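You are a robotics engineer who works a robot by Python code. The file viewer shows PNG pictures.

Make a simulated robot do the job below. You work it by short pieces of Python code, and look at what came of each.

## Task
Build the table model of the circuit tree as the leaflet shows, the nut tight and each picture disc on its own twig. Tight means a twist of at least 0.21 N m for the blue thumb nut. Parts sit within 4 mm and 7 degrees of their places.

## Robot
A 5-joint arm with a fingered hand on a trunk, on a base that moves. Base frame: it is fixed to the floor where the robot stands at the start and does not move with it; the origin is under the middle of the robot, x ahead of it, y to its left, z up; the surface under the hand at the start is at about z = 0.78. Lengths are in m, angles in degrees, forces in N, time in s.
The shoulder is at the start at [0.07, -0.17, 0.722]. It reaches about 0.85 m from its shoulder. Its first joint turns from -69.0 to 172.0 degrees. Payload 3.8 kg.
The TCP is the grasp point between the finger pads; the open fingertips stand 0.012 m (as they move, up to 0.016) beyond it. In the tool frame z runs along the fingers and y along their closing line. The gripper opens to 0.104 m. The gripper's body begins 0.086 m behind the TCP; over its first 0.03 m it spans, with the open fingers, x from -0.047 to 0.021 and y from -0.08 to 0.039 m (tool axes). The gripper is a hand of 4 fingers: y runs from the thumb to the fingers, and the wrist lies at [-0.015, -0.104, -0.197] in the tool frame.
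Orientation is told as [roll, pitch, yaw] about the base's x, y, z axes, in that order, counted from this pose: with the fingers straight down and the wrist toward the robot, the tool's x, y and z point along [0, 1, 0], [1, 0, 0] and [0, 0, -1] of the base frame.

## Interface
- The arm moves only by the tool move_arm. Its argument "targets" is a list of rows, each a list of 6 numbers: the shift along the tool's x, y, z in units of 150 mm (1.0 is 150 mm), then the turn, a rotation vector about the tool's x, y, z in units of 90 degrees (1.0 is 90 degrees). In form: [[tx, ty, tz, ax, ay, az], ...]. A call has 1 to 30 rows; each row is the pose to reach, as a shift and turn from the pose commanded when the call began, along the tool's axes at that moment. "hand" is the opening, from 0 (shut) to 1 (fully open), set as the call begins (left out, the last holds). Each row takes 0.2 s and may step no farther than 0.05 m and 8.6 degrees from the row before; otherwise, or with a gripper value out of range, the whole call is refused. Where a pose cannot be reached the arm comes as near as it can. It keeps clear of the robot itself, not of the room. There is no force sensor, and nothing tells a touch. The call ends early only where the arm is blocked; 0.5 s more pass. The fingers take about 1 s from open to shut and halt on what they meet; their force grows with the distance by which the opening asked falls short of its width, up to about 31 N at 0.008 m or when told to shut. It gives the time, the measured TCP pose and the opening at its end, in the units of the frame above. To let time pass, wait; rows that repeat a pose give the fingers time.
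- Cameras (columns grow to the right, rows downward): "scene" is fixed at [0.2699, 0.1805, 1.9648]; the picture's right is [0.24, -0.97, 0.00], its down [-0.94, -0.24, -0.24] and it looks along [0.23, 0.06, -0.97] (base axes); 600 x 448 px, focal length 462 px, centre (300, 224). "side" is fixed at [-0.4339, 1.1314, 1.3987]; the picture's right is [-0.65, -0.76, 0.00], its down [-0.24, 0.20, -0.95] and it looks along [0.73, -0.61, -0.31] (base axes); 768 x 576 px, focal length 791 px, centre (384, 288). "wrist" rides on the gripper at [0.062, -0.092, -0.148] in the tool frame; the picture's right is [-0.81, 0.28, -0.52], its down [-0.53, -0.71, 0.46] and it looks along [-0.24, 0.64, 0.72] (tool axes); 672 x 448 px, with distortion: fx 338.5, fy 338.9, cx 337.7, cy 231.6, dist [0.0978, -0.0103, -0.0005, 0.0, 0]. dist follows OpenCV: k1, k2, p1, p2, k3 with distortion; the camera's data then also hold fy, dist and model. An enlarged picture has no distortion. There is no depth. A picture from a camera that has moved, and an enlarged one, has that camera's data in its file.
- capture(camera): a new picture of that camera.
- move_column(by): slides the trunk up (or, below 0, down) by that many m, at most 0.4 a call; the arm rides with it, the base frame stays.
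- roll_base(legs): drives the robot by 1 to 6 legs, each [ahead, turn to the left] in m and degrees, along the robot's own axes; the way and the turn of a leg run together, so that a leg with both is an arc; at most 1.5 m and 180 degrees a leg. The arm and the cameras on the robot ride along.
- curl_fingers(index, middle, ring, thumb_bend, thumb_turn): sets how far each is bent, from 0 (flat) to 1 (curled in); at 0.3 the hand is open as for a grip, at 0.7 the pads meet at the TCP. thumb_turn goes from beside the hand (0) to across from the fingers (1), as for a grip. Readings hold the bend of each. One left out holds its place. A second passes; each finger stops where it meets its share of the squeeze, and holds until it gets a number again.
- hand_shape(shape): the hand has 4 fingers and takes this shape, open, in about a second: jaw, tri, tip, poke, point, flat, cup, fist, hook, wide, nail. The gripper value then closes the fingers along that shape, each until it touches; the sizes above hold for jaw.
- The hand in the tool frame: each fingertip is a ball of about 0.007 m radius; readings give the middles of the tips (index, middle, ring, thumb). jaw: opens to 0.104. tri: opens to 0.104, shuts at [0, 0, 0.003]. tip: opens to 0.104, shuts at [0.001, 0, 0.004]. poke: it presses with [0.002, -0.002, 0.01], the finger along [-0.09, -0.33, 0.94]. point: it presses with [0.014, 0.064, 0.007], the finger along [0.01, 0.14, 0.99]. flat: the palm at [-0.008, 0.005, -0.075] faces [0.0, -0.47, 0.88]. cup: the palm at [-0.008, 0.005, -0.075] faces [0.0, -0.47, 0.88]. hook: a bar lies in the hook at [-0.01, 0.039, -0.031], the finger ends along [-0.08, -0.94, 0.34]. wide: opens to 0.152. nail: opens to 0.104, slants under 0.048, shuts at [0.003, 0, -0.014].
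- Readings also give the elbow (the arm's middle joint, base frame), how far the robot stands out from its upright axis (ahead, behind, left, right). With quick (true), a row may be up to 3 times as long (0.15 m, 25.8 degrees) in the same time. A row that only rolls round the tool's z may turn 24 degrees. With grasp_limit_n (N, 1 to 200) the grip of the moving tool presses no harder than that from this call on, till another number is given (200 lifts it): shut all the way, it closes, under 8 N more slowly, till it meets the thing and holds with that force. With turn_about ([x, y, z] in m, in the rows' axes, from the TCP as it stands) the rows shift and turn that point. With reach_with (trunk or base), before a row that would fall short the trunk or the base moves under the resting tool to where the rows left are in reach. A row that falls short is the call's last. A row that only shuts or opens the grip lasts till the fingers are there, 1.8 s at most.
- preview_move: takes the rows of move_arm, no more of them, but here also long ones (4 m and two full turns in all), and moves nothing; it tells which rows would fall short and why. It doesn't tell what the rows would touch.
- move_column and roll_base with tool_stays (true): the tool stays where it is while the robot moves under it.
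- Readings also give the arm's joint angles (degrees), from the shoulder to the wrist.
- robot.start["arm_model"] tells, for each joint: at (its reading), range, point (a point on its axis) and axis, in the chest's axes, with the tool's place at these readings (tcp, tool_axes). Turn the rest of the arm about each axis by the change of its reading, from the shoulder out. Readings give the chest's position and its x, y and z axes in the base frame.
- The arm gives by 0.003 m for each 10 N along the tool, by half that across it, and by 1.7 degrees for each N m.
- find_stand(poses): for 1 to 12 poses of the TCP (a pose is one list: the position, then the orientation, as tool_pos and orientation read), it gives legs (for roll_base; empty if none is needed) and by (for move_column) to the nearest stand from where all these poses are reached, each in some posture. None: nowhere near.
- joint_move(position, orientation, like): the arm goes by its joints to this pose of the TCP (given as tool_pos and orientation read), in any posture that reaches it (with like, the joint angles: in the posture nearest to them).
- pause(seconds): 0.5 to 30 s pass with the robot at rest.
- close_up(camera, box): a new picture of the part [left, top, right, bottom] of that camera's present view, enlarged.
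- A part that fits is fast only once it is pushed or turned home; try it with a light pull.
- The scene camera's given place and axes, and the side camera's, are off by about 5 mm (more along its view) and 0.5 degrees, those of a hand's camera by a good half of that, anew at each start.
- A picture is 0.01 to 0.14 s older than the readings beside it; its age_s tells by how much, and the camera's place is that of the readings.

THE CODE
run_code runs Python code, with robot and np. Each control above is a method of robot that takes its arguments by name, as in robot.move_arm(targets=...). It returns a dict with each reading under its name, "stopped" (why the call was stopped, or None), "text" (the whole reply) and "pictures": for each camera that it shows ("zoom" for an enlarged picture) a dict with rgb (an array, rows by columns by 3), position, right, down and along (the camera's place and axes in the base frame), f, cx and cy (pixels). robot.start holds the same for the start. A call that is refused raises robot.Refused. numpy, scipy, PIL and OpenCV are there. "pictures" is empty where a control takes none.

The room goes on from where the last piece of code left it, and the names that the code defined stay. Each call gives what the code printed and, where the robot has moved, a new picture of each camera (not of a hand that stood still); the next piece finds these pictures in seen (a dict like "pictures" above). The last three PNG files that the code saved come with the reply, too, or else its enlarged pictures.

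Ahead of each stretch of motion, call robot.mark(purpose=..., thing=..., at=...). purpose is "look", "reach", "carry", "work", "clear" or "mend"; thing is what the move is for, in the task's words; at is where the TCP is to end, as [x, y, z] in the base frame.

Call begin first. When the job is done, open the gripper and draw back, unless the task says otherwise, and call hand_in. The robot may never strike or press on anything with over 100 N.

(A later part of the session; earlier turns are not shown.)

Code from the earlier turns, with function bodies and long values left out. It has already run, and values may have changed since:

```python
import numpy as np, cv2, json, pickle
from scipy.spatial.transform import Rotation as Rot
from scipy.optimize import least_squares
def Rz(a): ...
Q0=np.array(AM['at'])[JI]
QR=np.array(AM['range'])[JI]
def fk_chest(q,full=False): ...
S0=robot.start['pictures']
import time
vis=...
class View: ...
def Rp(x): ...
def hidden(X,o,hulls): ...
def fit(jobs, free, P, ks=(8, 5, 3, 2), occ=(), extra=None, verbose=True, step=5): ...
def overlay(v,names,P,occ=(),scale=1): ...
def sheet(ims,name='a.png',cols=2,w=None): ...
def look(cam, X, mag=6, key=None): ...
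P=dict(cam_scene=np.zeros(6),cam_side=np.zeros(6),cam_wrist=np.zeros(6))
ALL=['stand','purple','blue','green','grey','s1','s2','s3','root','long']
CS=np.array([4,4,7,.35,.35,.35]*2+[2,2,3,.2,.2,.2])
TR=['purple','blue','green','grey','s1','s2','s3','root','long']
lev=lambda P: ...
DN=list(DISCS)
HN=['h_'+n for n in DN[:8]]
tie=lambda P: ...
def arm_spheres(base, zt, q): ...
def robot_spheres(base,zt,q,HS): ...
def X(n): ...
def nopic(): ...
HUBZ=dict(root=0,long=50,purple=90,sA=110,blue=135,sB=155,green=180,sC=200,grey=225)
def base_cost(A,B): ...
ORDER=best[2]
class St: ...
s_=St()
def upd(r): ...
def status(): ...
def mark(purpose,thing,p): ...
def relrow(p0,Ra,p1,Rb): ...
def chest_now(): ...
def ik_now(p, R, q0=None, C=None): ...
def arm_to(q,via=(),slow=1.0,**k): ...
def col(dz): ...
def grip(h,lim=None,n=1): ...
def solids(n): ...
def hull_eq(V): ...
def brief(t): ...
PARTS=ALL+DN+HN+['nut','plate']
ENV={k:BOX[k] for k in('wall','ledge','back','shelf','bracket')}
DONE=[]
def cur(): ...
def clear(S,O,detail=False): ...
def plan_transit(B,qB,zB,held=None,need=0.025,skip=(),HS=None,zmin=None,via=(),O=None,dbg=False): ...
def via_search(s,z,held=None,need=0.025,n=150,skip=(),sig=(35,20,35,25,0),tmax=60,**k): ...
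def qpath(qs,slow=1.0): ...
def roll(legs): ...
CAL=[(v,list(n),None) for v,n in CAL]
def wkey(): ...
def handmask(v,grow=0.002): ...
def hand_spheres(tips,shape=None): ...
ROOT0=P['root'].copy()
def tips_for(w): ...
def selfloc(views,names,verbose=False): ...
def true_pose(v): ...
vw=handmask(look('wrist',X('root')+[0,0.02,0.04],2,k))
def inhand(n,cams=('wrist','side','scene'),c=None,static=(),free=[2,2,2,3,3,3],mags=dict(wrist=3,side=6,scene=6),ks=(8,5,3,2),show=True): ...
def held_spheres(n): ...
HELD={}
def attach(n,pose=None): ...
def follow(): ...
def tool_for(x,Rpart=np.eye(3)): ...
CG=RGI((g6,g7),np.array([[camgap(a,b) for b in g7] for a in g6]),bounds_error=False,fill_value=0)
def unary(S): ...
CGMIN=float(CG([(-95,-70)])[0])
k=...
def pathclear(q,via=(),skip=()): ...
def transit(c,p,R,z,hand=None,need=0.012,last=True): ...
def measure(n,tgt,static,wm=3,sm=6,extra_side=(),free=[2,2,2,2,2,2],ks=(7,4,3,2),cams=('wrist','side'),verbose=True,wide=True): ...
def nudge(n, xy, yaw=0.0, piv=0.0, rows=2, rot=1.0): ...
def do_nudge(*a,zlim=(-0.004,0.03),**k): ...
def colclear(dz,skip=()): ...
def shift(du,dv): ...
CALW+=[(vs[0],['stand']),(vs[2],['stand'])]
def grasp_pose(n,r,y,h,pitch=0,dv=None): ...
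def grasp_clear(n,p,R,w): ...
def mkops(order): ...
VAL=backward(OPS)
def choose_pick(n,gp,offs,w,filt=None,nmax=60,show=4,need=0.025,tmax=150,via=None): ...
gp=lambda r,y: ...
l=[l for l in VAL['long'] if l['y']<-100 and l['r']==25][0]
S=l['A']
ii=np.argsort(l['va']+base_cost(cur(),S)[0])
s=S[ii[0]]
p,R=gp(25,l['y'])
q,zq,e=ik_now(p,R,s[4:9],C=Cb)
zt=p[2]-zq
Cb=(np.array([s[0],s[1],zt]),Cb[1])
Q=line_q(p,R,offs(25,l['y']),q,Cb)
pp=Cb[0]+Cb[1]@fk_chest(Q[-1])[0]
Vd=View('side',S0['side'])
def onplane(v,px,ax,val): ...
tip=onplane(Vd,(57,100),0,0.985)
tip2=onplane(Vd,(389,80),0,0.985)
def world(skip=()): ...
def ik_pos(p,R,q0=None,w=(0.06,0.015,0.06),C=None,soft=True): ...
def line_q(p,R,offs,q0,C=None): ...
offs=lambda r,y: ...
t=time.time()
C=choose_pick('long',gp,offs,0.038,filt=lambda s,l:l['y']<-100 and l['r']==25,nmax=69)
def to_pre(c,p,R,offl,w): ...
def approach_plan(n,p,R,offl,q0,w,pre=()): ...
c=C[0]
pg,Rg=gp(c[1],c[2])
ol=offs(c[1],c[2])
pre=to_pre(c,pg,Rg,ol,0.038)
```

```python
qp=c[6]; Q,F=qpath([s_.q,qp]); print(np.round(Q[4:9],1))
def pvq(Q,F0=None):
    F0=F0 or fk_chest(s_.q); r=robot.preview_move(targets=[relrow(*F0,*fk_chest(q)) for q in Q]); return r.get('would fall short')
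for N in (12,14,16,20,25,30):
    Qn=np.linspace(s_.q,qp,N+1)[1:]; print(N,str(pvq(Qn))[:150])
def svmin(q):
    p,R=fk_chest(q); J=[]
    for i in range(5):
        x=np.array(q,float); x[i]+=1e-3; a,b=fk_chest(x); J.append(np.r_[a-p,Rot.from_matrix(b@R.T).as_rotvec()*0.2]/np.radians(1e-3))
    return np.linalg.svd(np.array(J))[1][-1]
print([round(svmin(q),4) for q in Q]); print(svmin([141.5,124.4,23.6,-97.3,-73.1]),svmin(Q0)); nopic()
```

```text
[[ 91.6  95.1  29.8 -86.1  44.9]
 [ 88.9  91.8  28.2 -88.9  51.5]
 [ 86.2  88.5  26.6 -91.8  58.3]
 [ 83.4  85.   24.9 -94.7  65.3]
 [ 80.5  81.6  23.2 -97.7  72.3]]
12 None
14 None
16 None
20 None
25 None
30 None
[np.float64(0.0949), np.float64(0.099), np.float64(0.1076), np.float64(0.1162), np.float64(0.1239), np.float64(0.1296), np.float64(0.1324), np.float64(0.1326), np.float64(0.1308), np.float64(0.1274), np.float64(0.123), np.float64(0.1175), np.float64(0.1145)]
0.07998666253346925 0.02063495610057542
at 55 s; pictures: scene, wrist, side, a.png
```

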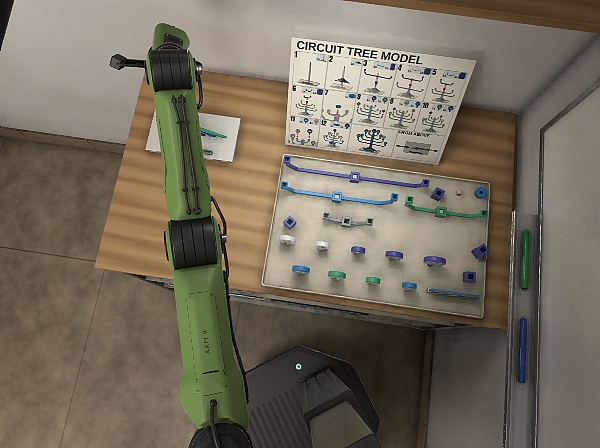

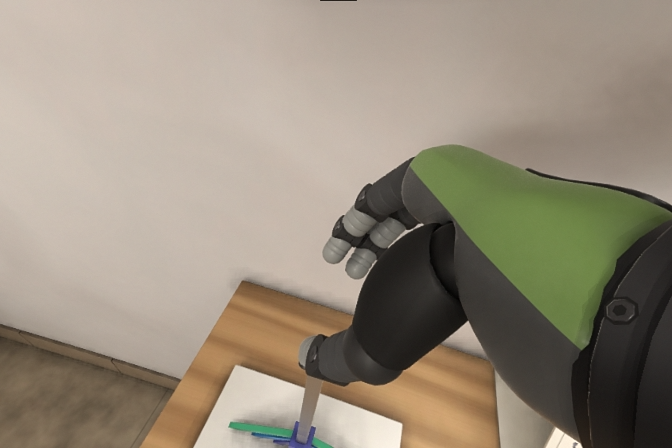

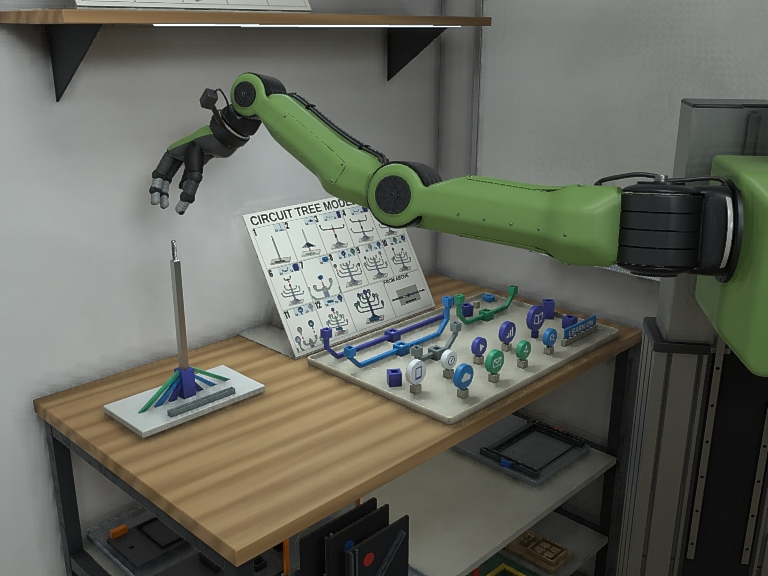

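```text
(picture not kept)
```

```python
print(pvq(Q[1:7])); print(pvq([Q[6]])); print(pvq([Q[5],Q[6],Q[6]]))
res=''
for t in np.linspace(-1,1,41):
    q=Q[6]+t*(Q[7]-Q[6]); res+='X' if pvq([*Q[1:6],q]) else '.'
print(res)
res=''
for t in np.linspace(-1,0.9,20):
    q=Q[5]+t*(Q[6]-Q[5]); res+='X' if pvq([*Q[1:5],q,Q[6]]) else '.'
print(res); nopic()
```

```text
row 6 (row 6: the arm is stretched; short by 0.033 m and 4.0 degrees; another posture of the arm reaches the last pose; with reach_with the robot looks for a place from which the rows are in reach)
row 1 (row 1: the arm is stretched; short by 0.221 m and 24.0 degrees; another posture of the arm reaches the last pose; with reach_with the robot looks for a place from which the rows are in reach)
row 1, 2, 3 (row 1: the arm is stretched; short by 0.179 m and 19.0 degrees; another posture of the arm reaches the last pose; with reach_with the robot looks for a place from which the rows are in reach)
....................XXXXXXXXXXXXXXXXXXXXX
X........XXX...XXXXX
at 55 s; pictures: scene, wrist, side, a.png
```

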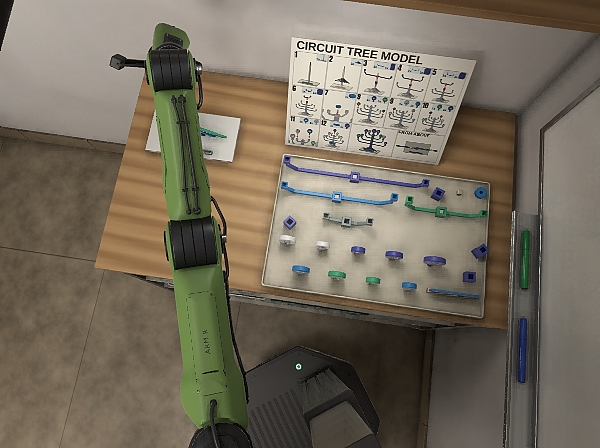

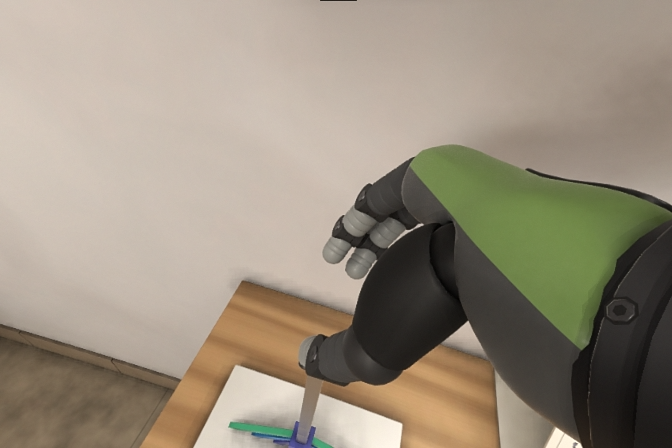

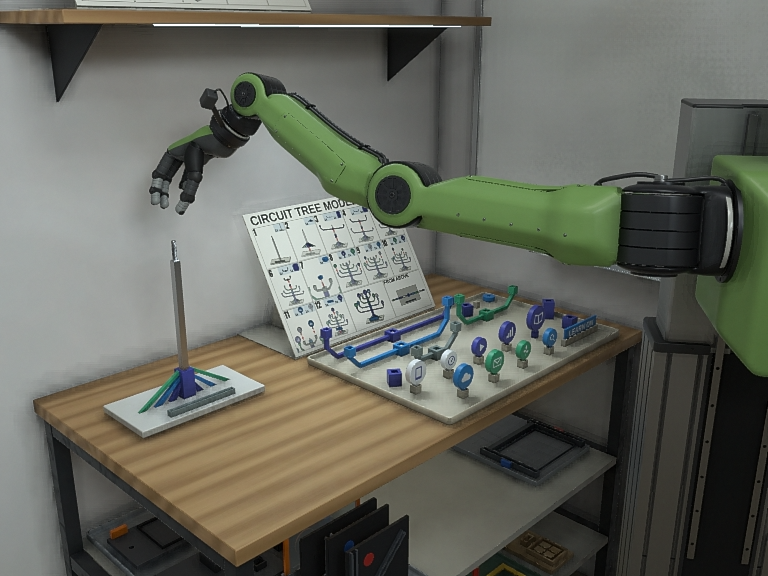

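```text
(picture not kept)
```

```python
def arm_to(q,via=(),slow=1.0,tail=0,**k):
    for f in (1,0.93,0.85,0.75,0.65,0.5):
        Q,F=qpath([s_.q,*via,q],slow*f); F=F+[F[-1]]*tail
        rows=[relrow(*F[0],*x) for x in F[1:31]]; bad=robot.preview_move(targets=rows).get('would fall short')
        if not bad: break
    else: raise RuntimeError(bad)
    i=0
    while i<len(F)-1:
        j=min(i+30,len(F)-1); rows=[relrow(*F[i],*x) for x in F[i+1:j+1]]
        if i:
            bad=robot.preview_move(targets=rows).get('would fall short')
            if bad: print('second part',bad); return arm_to(q,slow=slow*0.8,**k)
        r=upd(robot.move_arm(targets=rows,**k)); i=j
        if r.get('stopped'): raise RuntimeError(r['text'])
    return r
c[4]['z1']=s_.zt
pre=to_pre(c,pg,Rg,ol,0.038); status()
qg,via=approach_plan('long',pg,Rg,ol,c[3][4:9],0.038,pre)
k=wkey(); vw=handmask(look('wrist',X('long')+[0,0,0.02],2,k)); sheet([overlay(vw,TR+DN,P)])
```

```text
t 63.1 tcp [ 563.2 -150.9  946.2] rpy [  -5.9   17.3 -144.4] base [-0.002  0.407 25.639] zt 1.1622 q [  70.2   68.9   17.2 -108.6   98.1] w 0.0375 | fk err [ 0.5  1.2 -0.9] [-0.06  0.01 -0.06]
rot err [ 0.14  2.69 -0.1 ] q [ 38.3  63.4  13.4 -68.1 125.4] clear {'long': 0.0071, 'ledge': 0.0115}
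at 63 s; pictures: scene, wrist, side, a.png
```

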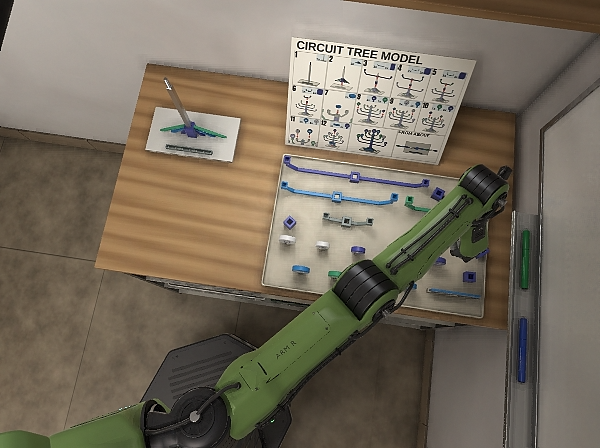

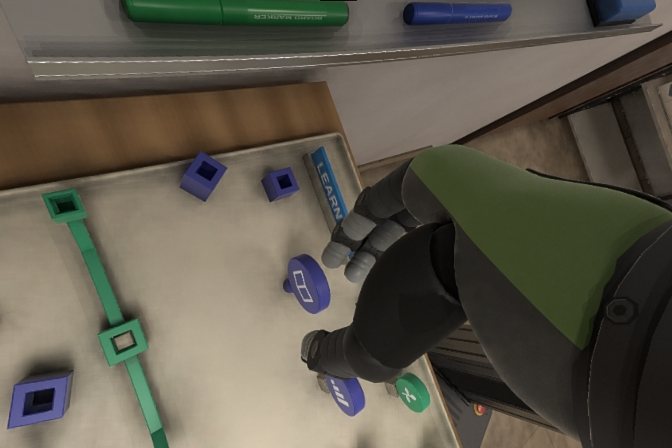

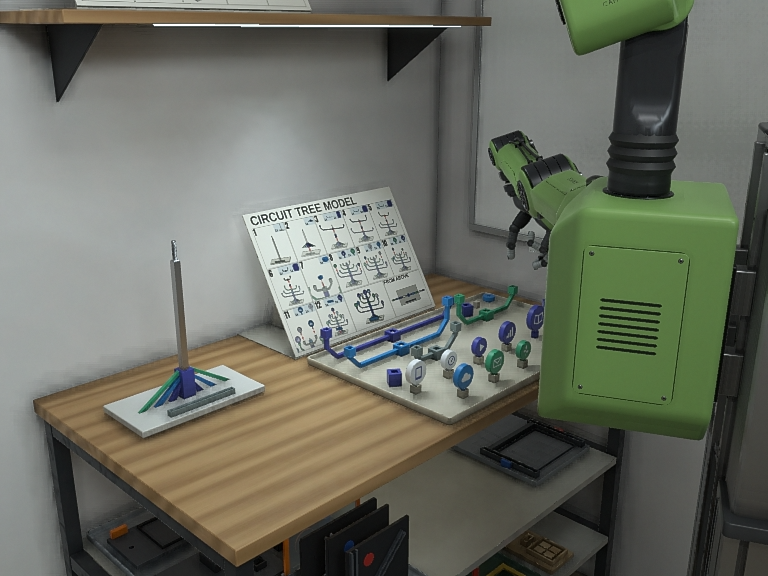

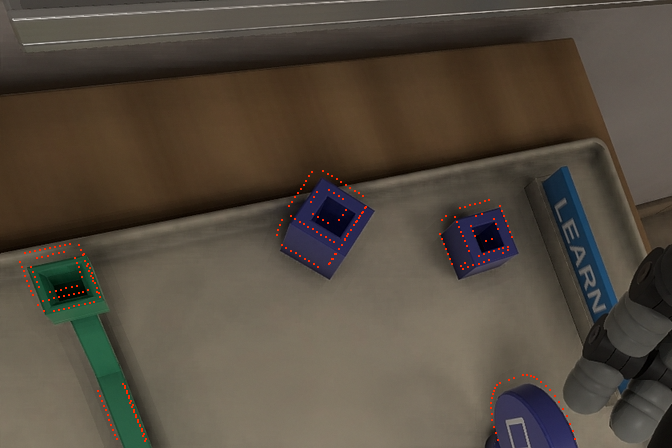

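```python
k=vw.key; W4=[vw]+[handmask(View('wrist',robot.close_up(camera='wrist',box=b)['pictures']['zoom'],k)) for b in([0,248,300,448],[230,220,460,373])]
nm=['long','s3','green','s2','book','plant']
P['j_'+k]=np.zeros(6)
o,d=vw.ray(335,215,P); tgt=X('long')+[0,0,0.04]; t=(tgt-o)@d; P['j_'+k][:3]=(tgt-(o+t*d))*1e3; print(P['j_'+k])
fit([(v,nm) for v in W4],{'j_'+k:[5,5,5,.7,.7,.7]},P,ks=(7,5,3,2),occ=PARTS)
CALW+=[(v,nm) for v in W4]
def calib(ks=(4,3,2),old={}):
    keep={n:P[n].copy() for n in old}
    for n in old: P[n]=old[n].copy()
    J=[(v,n) for v,n,_ in CAL]+CALW; keys=sorted({v.key for v,n in J if v.key})
    fr={n:[3,3,3,5,0,0] for n in ALL}; fr.update({'d_'+n:[1]*4 for n in TR[:4]}); fr.update({n:[3,3,3,0,0,0] for n in DN}); fr.update({n:[3,3,0,0,0,0] for n in HN})
    fr.update(cam_scene=CS[:6],cam_side=CS[6:12],cam_wrist=CS[12:],hub=[.3]*3,sock=[.3]*3,bar=[.3]*3,sp=[.5]*3,dd=[.5]*6,d_stand=[1,1,0,.3,0,1,1,1,1,1]); fr.update({'j_'+k:[.6]*3+[.07]*3 for k in keys})
    fit(J,fr,P,ks=ks,occ=PARTS,extra=lambda P:np.r_[lev(P),tie(P)],verbose=['stand','long','purple','cloud','cam_scene','cam_side','cam_wrist','hub','sp','d_stand']+['j_'+k for k in keys],step=8)
    for n in old: old[n]=P[n].copy(); P[n]=keep[n]
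OLD=dict(root=ROOT0); st0=P['stand'].copy()
calib(old=OLD); P['root']=np.r_[P['stand'][:3],0,0,0]
sheet([overlay(v,nm,P) for v in W4[:2]],w=600)
```

```text
[ 1.3213 -3.9699  0.7374  0.      0.      0.    ]
samples 780 inliers 710 rms 0.42
   j_w16 [ 1.07 -4.09  1.84  0.02  0.06  0.07] sd [0.64 0.89 0.19 0.17 0.12 0.03]
samples 15763 inliers 14042 rms 0.38
   stand [782.61 523.61 793.34  -0.     0.     0.  ] sd [0.48 0.42 0.2  0.06]
   purple [722.51  72.68 783.8   -0.04   0.     0.  ] sd [0.32 0.34 0.14 0.04]
   long [ 568.94 -265.75  783.8    40.77    0.      0.  ] sd [0.38 0.38 0.14 0.52]
   cloud [452.61 177.77 822.61   0.08   0.     0.  ] sd [0.36 0.38 0.16]
   cam_scene [-5.22 -0.24  6.33  0.18  0.14 -0.06] sd [0.82 0.83 0.66 0.04 0.03 0.04]
   cam_side [-0.89  6.18 -3.08  0.11 -0.04 -0.12] sd [1.17 0.54 0.87 0.02 0.04 0.02]
   cam_wrist [-0.34 -0.8  -1.07  0.06  0.09 -0.2 ] sd [0.37 0.37 0.36 0.04 0.05 0.04]
   hub [23.94 12.54 19.74] sd [0.04 0.07 0.07]
   sp [24.79 39.72 49.89] sd [0.09 0.22 0.16]
   d_stand [129.28 239.15  12.    11.92 243.   275.18 -49.75   8.98 123.5   10.84] sd [0.15 0.24 0.05 0.24 0.11 0.12 0.5  0.09]
   j_w0 [-0.44 -0.21 -0.33 -0.02  0.06  0.01] sd [0.35 0.35 0.33 0.04 0.05 0.04]
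   j_w1 [ 0.56  0.05 -0.97 -0.02  0.06 -0.  ] sd [0.33 0.33 0.31 0.04 0.04 0.04]
   j_w10 [ 0.07 -0.26 -0.02 -0.04 -0.    0.01] sd [0.45 0.41 0.56 0.05 0.05 0.07]
   j_w15 [-0.18 -0.19  0.52  0.03 -0.03 -0.03] sd [0.42 0.38 0.38 0.05 0.06 0.06]
   j_w16 [ 0.11 -0.94  1.05 -0.06  0.01  0.05] sd [0.52 0.51 0.35 0.06 0.06 0.04]
   j_w2 [ 0.1  -0.03  0.03 -0.   -0.01  0.  ] sd [0.5  0.51 0.59 0.06 0.05 0.07]
   j_w3 [-0.03  0.12 -0.41 -0.01 -0.01 -0.05] sd [0.36 0.34 0.35 0.04 0.05 0.04]
at 63 s; pictures: a.png
```

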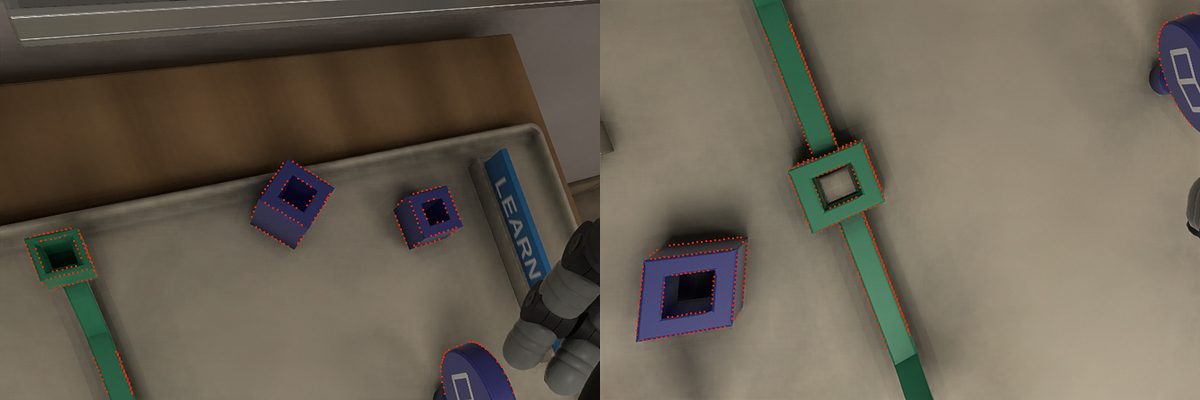

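```python
POST=X('stand'); ZB=POST[2]
def to_reading(p,R,tp): dR=s_.R@tp[1].T; return s_.p+dR@(p-tp[0]),dR@R
tp=true_pose(vw); pg,Rg=grasp_pose('long',25,P['long'][3]-180,0.032)
pr,Rr=to_reading(pg,Rg,tp); print((pr-pg)*1e3)
qg,via=approach_plan('long',pr,Rr,ol,c[3][4:9],0.038)
arm_to(qg,via=via,slow=0.6); status(); print('target',pg*1e3)
def precheck(n,static,cams=('wrist','scene')):
    k=wkey(); vs=[handmask(look('wrist',X(n)+[0,0,0.02],2.5,k))]; vs.append(handmask(View('wrist',robot.close_up(camera='wrist',box=[0,100,480,420])['pictures']['zoom'],k)))
    p,R=selfloc(vs,[n]+list(static)); Rn=Rp(P[n])
    print('tcp in part frame',np.round(Rn.T@(p-X(n))*1e3,1),'tips',np.round((s_.tips[[0,1,3]]@R.T+p-X(n))@Rn*1e3,1).tolist())
    return vs
vs=precheck('long',['green','s3']); sheet([overlay(vs[0],['long'],P)],w=500)
```

```text
[-0.129   1.3148 -1.145 ]
rot err [ 0.11  2.15 -0.08] q [ 38.6  63.2  13.3 -68.6 125.1] clear {'long': 0.0068}
t 66.4 tcp [ 566.6 -263.5  814.7] rpy [  27.     0.1 -139. ] base [-0.002  0.407 25.644] zt 1.1622 q [ 38.6  63.3  12.9 -68.2 125.1] w 0.0375 | fk err [0.3 1.7 0. ] [0.04 0.15 0.15]
target [ 567.9154 -264.5666  815.7973]
tcp in part frame [ 0.4  4.3 31.3] tips [[-25.1, -5.1, 30.8], [-25.9, 10.3, 23.3], [27.7, 3.5, 28.2]]
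at 66 s; pictures: scene, wrist, side, a.png
```

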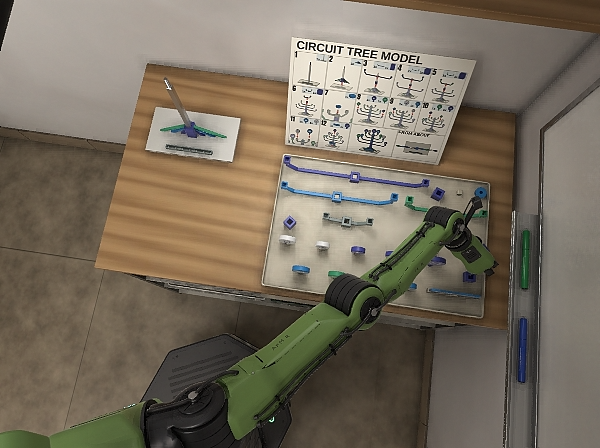

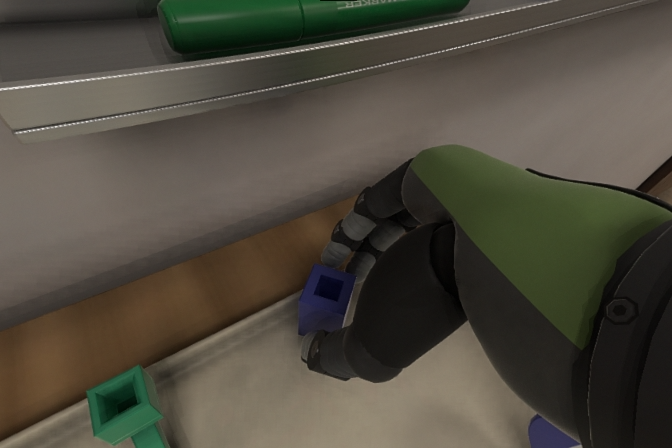

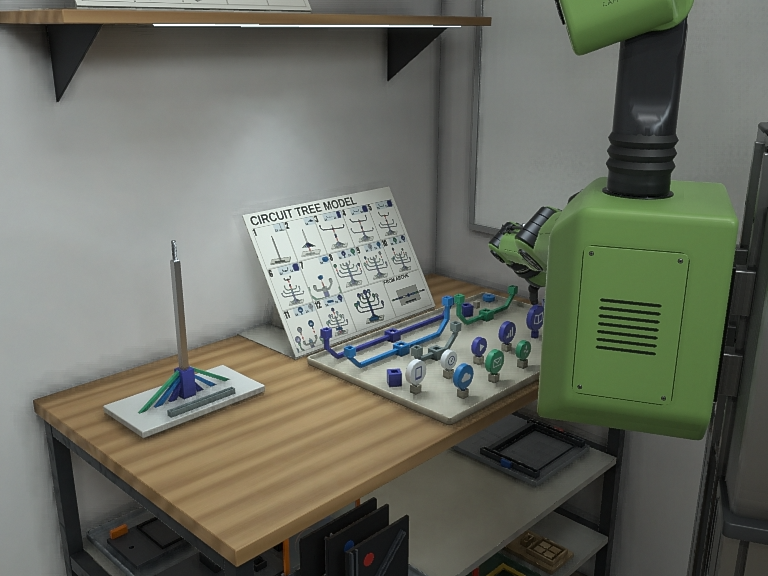

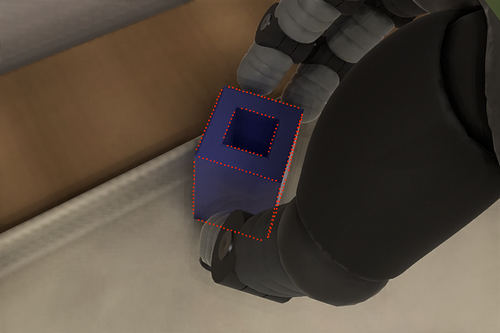

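```python
def trim(p,R,tp,rows=2):
    pr,Rr=to_reading(p,R,tp); q,e=ik_pos(pr,Rr,soft=False); print('trim',np.round((pr-s_.p)*1e3,1),np.round(e,2),np.round(q,1))
    upd(robot.move_arm(targets=[relrow(*fk_chest(s_.q),*fk_chest(q))]*rows))
tp=true_pose(vs[0]); trim(tp[0]+Rp(P['long'])@[0,-0.0026,0.0005],tp[1],tp); status()
grip(0,12); print(s_.w,s_.tips)
P['long'][3]-=180
vs=inhand('long',cams=('wrist',),static=['green'],free=[2,2,0.3,3,1,1]); attach('long',true_pose(vs[0])); print(HELD['t'])
```

```text
trim [ 1.7 -2.   0.5] [ 0.05  0.99 -0.04] [ 38.   63.3  13.3 -67.6 126. ]
t 66.9 tcp [ 568.6 -265.4  815.3] rpy [  27.9    0.4 -139.1] base [-0.002  0.407 25.639] zt 1.1622 q [ 38.3  63.3  13.2 -67.8 125.7] w 0.0375 | fk err [ 0.5  1.3 -0.3] [ 0.02 -0.08 -0.01]
0.0187 [[ 0.0086  0.0162  0.0038]
 [-0.0086  0.0162  0.0042]
 [-0.0256 -0.0069 -0.0599]
 [-0.0005 -0.0188  0.0035]]
samples 233 inliers 60 rms 0.23
   long [ 569.44 -265.82  783.81 -138.43   -0.04   -0.03] sd [0.79 0.9  0.3  0.79 0.85 0.66]
   j_w18 [-0.05  0.01 -0.04  0.    0.   -0.  ] sd [0.58 0.58 0.58 0.09 0.09 0.09]
[-0.0133 -0.0005  0.0281]
at 68 s; pictures: scene, wrist, side, a.png
```

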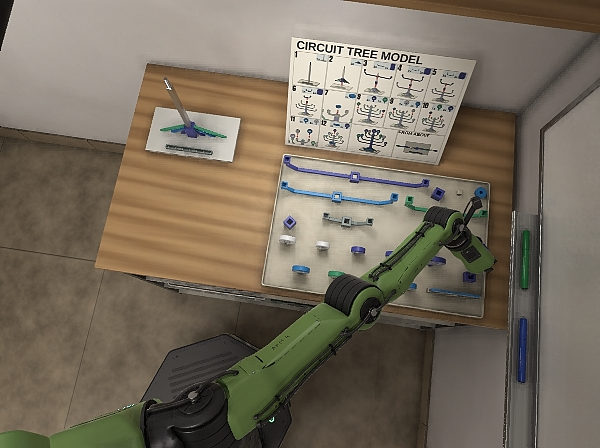

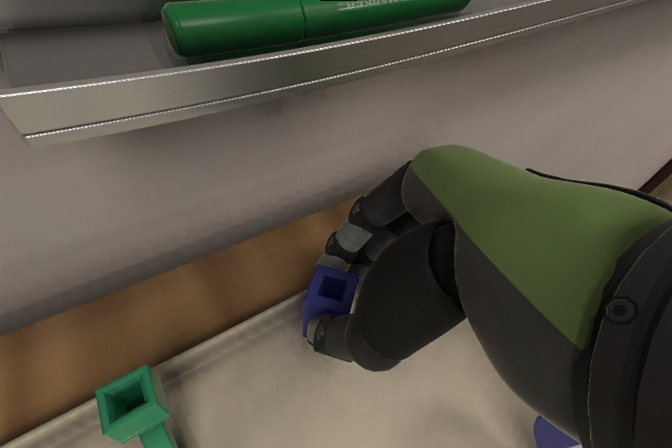

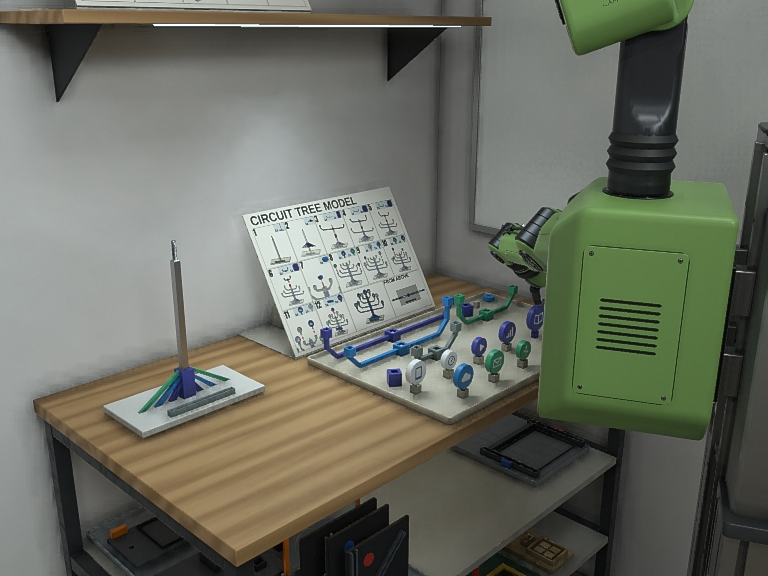

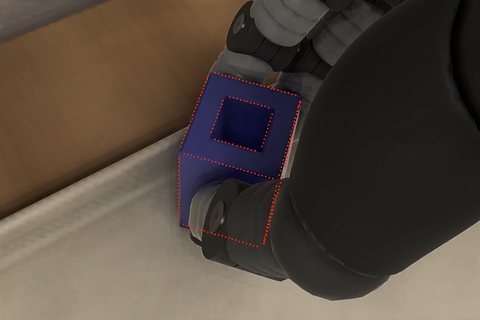

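```python
def handmask(v,grow=0.0008):
    S=hand_spheres(s_.tips); S=S if v.cam!='wrist' else S[:-4]; S=np.column_stack([S[:,:3]@s_.R.T+s_.p,S[:,3]+grow])
    if v.cam!='wrist': A=arm_spheres(s_.base,s_.zt,s_.q)[2]; A[:,3]-=0.008; S=np.vstack([S,A])
    v.sph=S; v.mask=None; return v
_hidden=hidden
src=vis[vis.index('def samples('):vis.index('def search(')].replace("if ok.any(): ok[ok]=~hidden(X[ok],o,hulls)","if ok.any(): ok[ok]=~(hidden(X[ok],o,hulls)|sph_hid(X[ok],o,getattr(v,'sph',None)))")
def sph_hid(Xs,o,S):
    if S is None: return np.zeros(len(Xs),bool)
    D=Xs-o; L=np.linalg.norm(D,axis=1); D=D/L[:,None]; Cc=S[:,:3]-o; t=D@Cc.T; d2=(Cc*Cc).sum(1)[None,:]-t*t
    return ((d2<S[:,3]**2)&(t<L[:,None]+0.002)&(t>0)).any(1)
exec(src)
def choose_place(n,lift,xh,Rpart=np.eye(3),roll_=None,nmax=40,show=4,need=0.02,filt=None,zlow=None,tmax=150,via=None):
    Ql=line_q(s_.p,s_.R,lift,s_.q); HS=np.vstack([hand_spheres(s_.tips),held_spheres(n)]); O=world((n,))
    o,Rc=chest_now(); path=qpath([s_.q,*Ql],0.15)[0]; S=np.vstack([robot_spheres(s_.base,s_.zt,x,HS) for x in path[1:]]); S[:,:3]+=s_.p-arm_spheres(s_.base,s_.zt,s_.q)[0]
    print('lift',np.round(Ql[-1]),{k:v[0] for k,v in clear(S,O,True).items()})
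    ph,Rh=tool_for(xh,Rpart); q0=s_.q; s_.q=Ql[-1]; C=[]; out=[]; t0=time.time()
    try:
        for l in VAL[n]:
            if roll_ is not None and l['r']!=roll_: continue
            S=l['B']; S2=S.copy(); near=np.hypot(S[:,0]-s_.base[0],S[:,1]-s_.base[1])<0.016; S2[near,:2]=s_.base[:2]
            c=base_cost(cur(),S2)[0]+np.abs(S[:,4:9]-s_.q).max(1)/25+np.abs(S[:,4:9]-s_.q).sum(1)/150+l['vb']+abs(S[:,3]+ph[2]-s_.zt)/0.12
            C+=[(c[i],l['vb'][i],l['r'],l['y'],S[i]) for i in range(len(S)) if filt is None or filt(S[i],l)]; break
        C.sort(key=lambda x:x[0])
        for c,v,r,y,s in C[:nmax]:
            if time.time()-t0>tmax or len(out)>=2*show: break
            q,zq,e=ik_now(ph,Rh,s[4:9],C=(np.array([s[0],s[1],0]),Rz(s[2])))
            if e>0.2 or np.minimum(q-QR[:,0],QR[:,1]-q).min()<8 or q[2]<19 or CG([q[3:5]])[0]<CGMIN or ph[2]-zq>1.47: continue
            if zlow is not None:
                A=arm_spheres(s[:3],zlow-zq,q)[2]
                if clear(A,O)[0]<0.015: continue
            T=plan_transit(s[:3],q,ph[2]+0.018,None,need,O=O,HS=HS)
            if not T and via: b=via_search(np.r_[s[:4],q],ph[2]+0.018,need=need,n=via,HS=HS,skip=(n,)); T=[b[1]] if b else []
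            for t in T:
                if t['order']=='ab' and t['z1']==s_.zt: t['cost']-=2
            T.sort(key=lambda t:t['cost'])
            if T: dq=np.abs(q-s_.q); out.append((T[0]['cost']+v+dq.max()/25+dq.sum()/150,r,y,np.r_[s[:3],-zq,q,s[9:]],T[0],Ql))
    finally: s_.q=q0
    out.sort(key=lambda x:x[0])
    for c,r,y,s,t,_ in out[:show]: print('%.1f'%c,np.round(s[:4],2),np.round(s[4:9]).astype(int),brief(t),np.round(t['via']))
    return out
lift=[np.array([0.0,0.005,0.02]),np.array([-0.008,0.025,0.05]),np.array([-0.01,0.06,0.09]),np.array([-0.01,0.11,0.15])]
C=choose_place('long',lift,POST+[0,0,0.283],roll_=25,zlow=ZB+0.08); nopic()
```

```text
lift [  75.   71.   16. -109.   94.] {'table': 0.0052}
241.2 [ -0.08   0.25 100.     0.04] [109  89  26 -75  14] cost 4.6 col +0.007 ba legs [[-0.19, 76.16]] col +0.000 clear (0.0272, 'stand', 6537) end (0.0272, 'stand', 74) []
241.2 [ -0.08   0.3  100.     0.04] [112  93  31 -79   9] cost 5.5 col +0.006 ba legs [[-0.14, 56.95], [0.0, 17.41]] col +0.000 clear (0.0234, 'stand', 6450) end (0.026, 'stand', 86) []
241.2 [ -0.04   0.25 110.     0.02] [110 100  42 -87  12] cost 6.0 col -0.019 ba legs [[0.0, 17.4], [-0.17, 66.96]] col +0.000 clear (0.0248, 'stand', 6964) end (0.026, 'stand', 86) []
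241.2 [ -0.04   0.25 115.     0.05] [113 106  40 -83  10] cost 6.1 col +0.018 ba legs [[0.0, 12.4], [-0.17, 76.96]] col +0.000 clear (0.026, 'stand', 7450) end (0.026, 'stand', 86) []
at 68 s; pictures: a.png
```

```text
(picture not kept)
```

```python
def carry(c,xh,Rpart=np.eye(3),zmin=0.004):
    _,r,y,s,t,Ql=c; ph,Rh=tool_for(xh,Rpart); merged=t['order']=='ab' and abs(t['z1']-s_.zt)<0.006
    if t['order']=='ba' and not t['legs'] and abs(t['z1']-s_.zt)<0.006: merged=True
    if merged:
        e_=t['end']; q,zq,e=ik_now(ph,Rh,s[4:9],C=(np.array([e_[0],e_[1],s_.zt]),Rz(e_[2])) if t['legs'] else None); assert e<0.3
        arm_to(q,via=[*Ql,*t['via']],slow=0.85); follow()
        if t['legs']: roll(t['legs']); follow()
    else:
        arm_to(Ql[-1],via=Ql[:-1],slow=0.7); follow()
        if abs(t['z1']-s_.zt)>0.01: col(t['z1']-s_.zt); follow()
        if t['order']=='ba':
            if t['legs']: roll(t['legs']); follow()
            q,zq,e=ik_now(ph,Rh,s[4:9]); assert e<0.3,(q,e)
            if zq<ph[2]+zmin: col(ph[2]+0.015-zq); follow()
            cl=pathclear(q,t['via']); print('arm path',cl,np.round(q,1),round(zq,3)); assert cl[0]>0.007
            arm_to(q,via=t['via']); follow()
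        else:
            e_=t['end']; q,zq,e=ik_now(ph,Rh,s[4:9],C=(np.array([e_[0],e_[1],s_.zt]),Rz(e_[2]))); assert e<0.3
            cl=pathclear(q,t['via']); assert cl[0]>0.01,cl
            arm_to(q,via=t['via']); follow(); roll(t['legs']); follow()
    status()
mark('carry','long spacer',tool_for(POST+[0,0,0.05])[0])
carry(C[0],POST+[0,0,0.283])
vs=measure('long',X('long')+[0,0,0.0],['stand','root']); print('offset',P['long'][:2]-P['stand'][:2],'gap',P['long'][2]-P['stand'][2]-275.2)
sheet([overlay(v,['long','stand'],P) for v in vs[:2]],w=600)
```

```text
arm path (0.0184, 'stand', 1874) [109.9  90.8  25.8 -74.5  12.6] 1.111
t 79.0 tcp [ 782.8  519.6 1122.2] rpy [27.6  0.4 -0.5] base [ -0.081   0.252 100.858] zt 1.1737 q [109.9  91.   26.3 -75.   12.3] w 0.0187 | fk err [-0.   1.4 -0.7] [-0.04  0.14  0.03]
samples 862 inliers 775 rms 0.44
   long [ 780.08  521.56 1091.74    0.41    0.59    0.07] sd [0.27 0.17 0.11 0.31 0.37 0.26]
   j_w19 [-0.34 -0.49 -0.43  0.09 -0.06  0.04] sd [0.39 0.23 0.32 0.03 0.04 0.06]
offset [-2.5312 -2.0489] gap 23.20347414778786
at 79 s; pictures: scene, wrist, side, a.png
```

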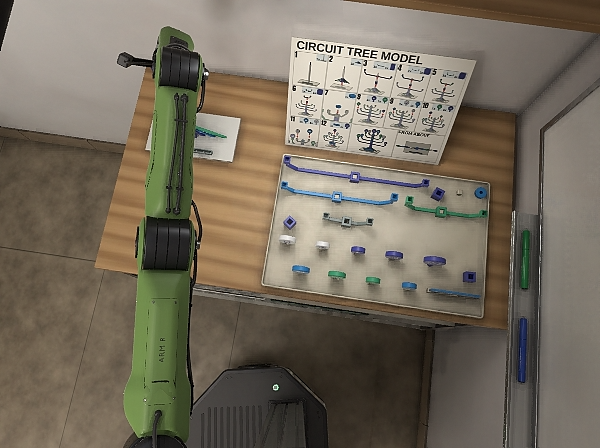

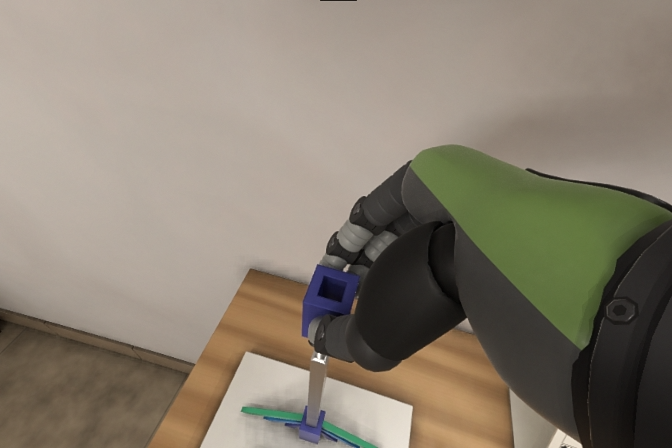

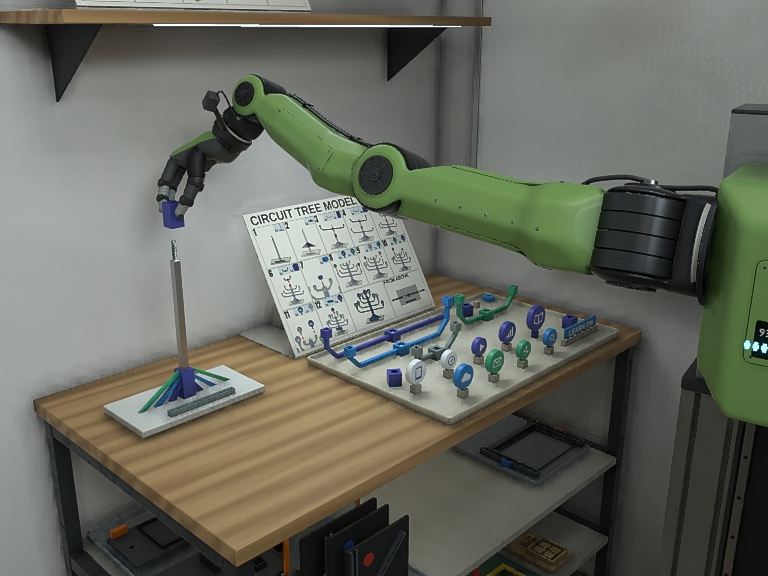

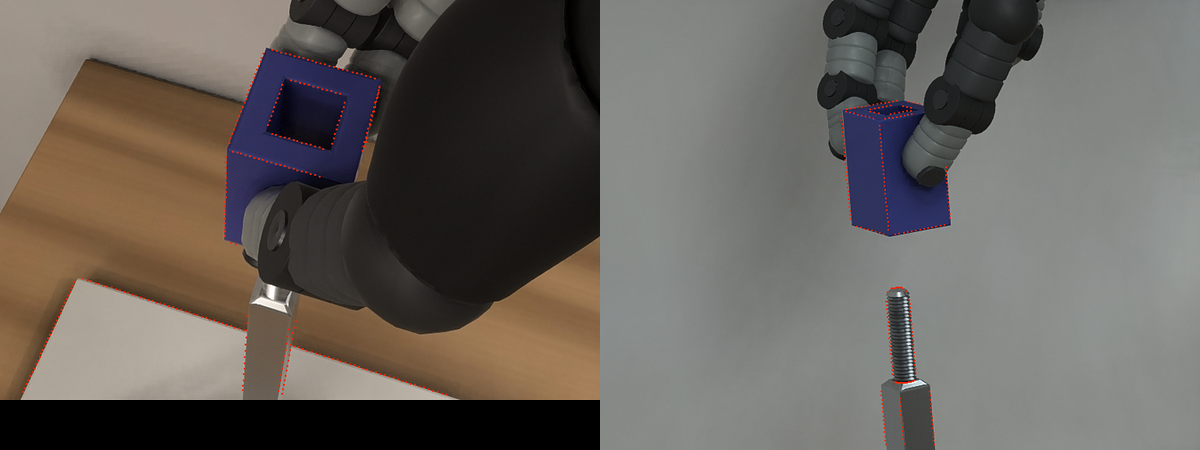

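```python
BIAS=np.array([0,0.25])
def align(n,static,xy,piv,tol=0.45,atol=0.9,zc=0.0,gap=None,maxit=3,**k):
    vs=None
    for it in range(maxit+1):
        c=(X(n)+Rp(P[n])@[0,0,piv])[:2]*1e3-xy; a=np.abs(P[n][3:]).max(); g=gap()
        print('  off',np.round(c,2),'ang',np.round(P[n][3:],2),'gap %.1f'%(g*1e3))
        if np.abs(c).max()<tol and a<atol: return True
        if it==maxit: return False
        row,dz=nudge(n,xy,piv=piv,rot=1.0 if a>atol*0.7 else 0.5)
        if g+dz<0.003: col(0.008-g-dz); follow()
        upd(robot.move_arm(targets=[row]*2)); follow()
        vs=measure(n,X(n)+[0,0,zc],static,verbose=False,**k); globals()['vs']=vs
def post_enter(n,static,piv):
    ok=align(n,static,P['stand'][:2]+BIAS,piv,gap=lambda:X(n)[2]-ZB-0.2752)
    assert ok
    zf=ZB+HUBZ[SLOT[n]]*1e-3; print(colclear(zf-X(n)[2]))
    z=max(ZB+0.243-0.016,zf+0.0003); col(z-X(n)[2]); follow()
    vs=measure(n,X(n)+[0,0,0.01],static,verbose=False); globals()['vs']=vs
    print('on shaft: off',np.round(P[n][:2]-P['stand'][:2],2),'ang',np.round(P[n][3:],2),'z err %.1f'%((X(n)[2]-z)*1e3))
    return X(n)[2]-z<0.002 and np.abs(P[n][3:]).max()<2.5
def post_finish(n,static,w=0.42):
    zf=ZB+HUBZ[SLOT[n]]*1e-3
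    if X(n)[2]-zf>0.0015: col(zf+0.0002-X(n)[2]); follow()
    vs=measure(n,X(n)+[0,0,0.01],static,verbose=False); globals()['vs']=vs
    print('seated: off',np.round(P[n][:2]-P['stand'][:2],2),'ang',np.round(P[n][3:],2),'z over seat %.1f'%((X(n)[2]-zf)*1e3))
    if X(n)[2]-zf<0.003:
        mark('clear',NAME[n],s_.p); grip(w); HELD.clear(); DONE.append(n); P[n]=np.r_[P['stand'][:2],zf*1e3,0,0,0]; return True
SLOT=dict(root='root',long='long',purple='purple',blue='blue',green='green',grey='grey'); SLOT.update(zip(ORDER,('sA','sB','sC')))
NAME=dict(root='root piece',long='long spacer',purple='purple branch',blue='blue branch',green='green branch',grey='grey branch',s1='short spacer',s2='short spacer',s3='short spacer',nut='blue thumb nut',plate='name plate',book='book picture disc',phone='tablet picture disc',gauge='gauge picture disc',cloud='cloud picture disc',play='play picture disc',mail='envelope picture disc',plant='plant picture disc',bars='bar chart picture disc',lens='magnifier picture disc')
ok=post_enter('long',['stand','root'],0.02); print(ok)
if ok: print(post_finish('long',['stand','root']))
sheet([overlay(v,['long','stand'],P) for v in vs[:2]],w=500)
```

```text
off [-2.32 -2.32] ang [0.41 0.59 0.07] gap 23.2
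nudge [2.26 2.32] dz -3.0 dq [-0.23 -0.07 -0.9   1.24  0.22]
  off [0.62 0.99] ang [-0.25 -0.03  0.4 ] gap 19.6
nudge [-0.61 -0.95] dz 0.8 dq [-0.09  0.03  0.27 -0.36 -0.17]
  off [0.24 0.78] ang [-0.07  0.03  0.33] gap 20.1
nudge [-0.24 -0.75] dz 0.4 dq [-0.12  0.03  0.16 -0.19 -0.07]
  off [-0.38  0.47] ang [-0.03  0.23 -0.24] gap 20.6
Traceback (most recent call last):
  File "code76", line 31, in <module>
    ok=post_enter('long',['stand','root'],0.02); print(ok)
  File "code76", line 16, in post_enter
    assert ok
           ^^
AssertionError
at 82 s; pictures: scene, wrist, side, 307_zoom.png, 308_zoom.png, 309_zoom.png
```

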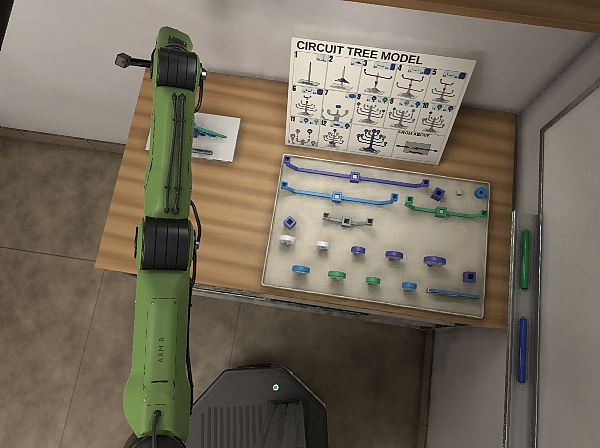

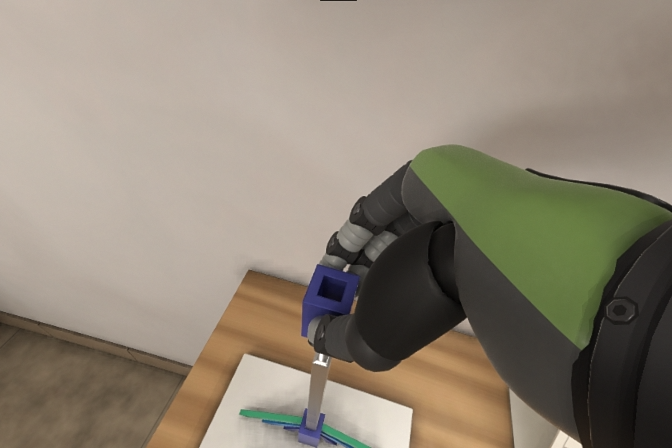

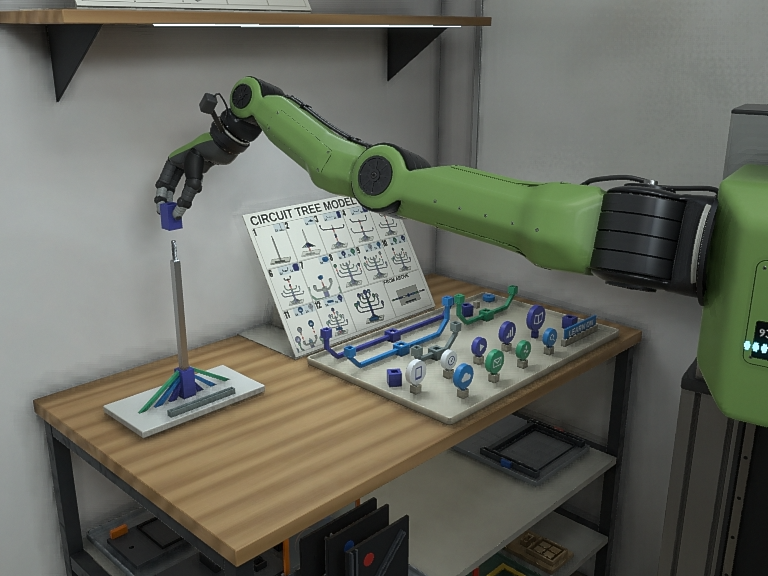

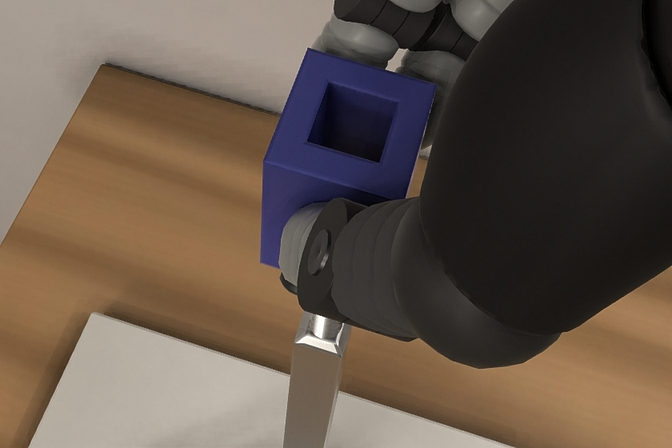

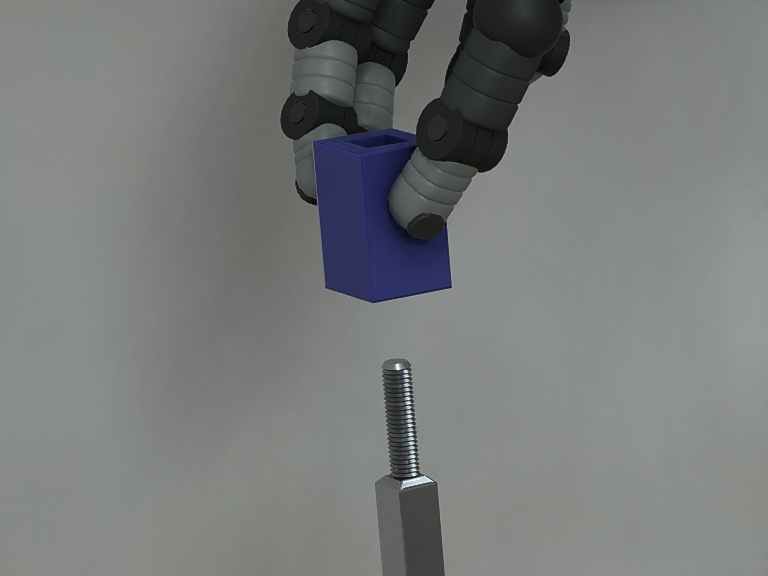

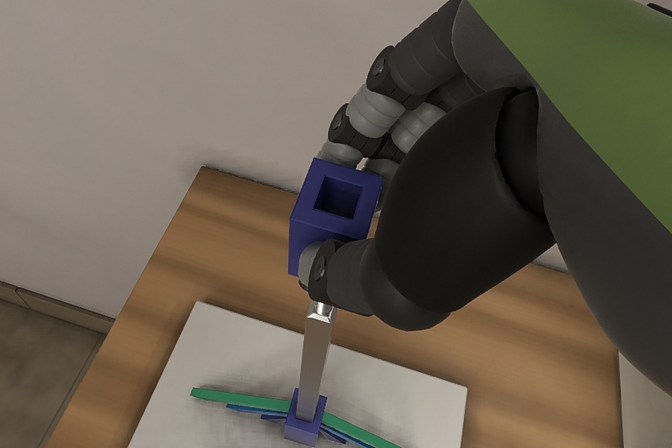

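```python
print(robot.capture(camera='wrist').keys())
align.__defaults__=(0.7,1.0,0.0,None,3)
_measure=measure
def measure(*a,**k):
    time.sleep(0.9); return _measure(*a,**k)
ok=post_enter('long',['stand','root'],0.02); print(ok)
if ok: print(post_finish('long',['stand','root']))
sheet([overlay(v,['long','stand'],P) for v in vs[:2]],w=500)
```

```text
dict_keys(['stopped', 'text', 'taken', 'pictures'])
  off [-0.38  0.47] ang [-0.03  0.23 -0.24] gap 20.6
({'stand': (0.0025, 1282)}, 72)
on shaft: off [-0.55  0.29] ang [-0.38  0.73  0.9 ] z err 2.0
False
at 83 s; pictures: scene, wrist, side, a.png
```

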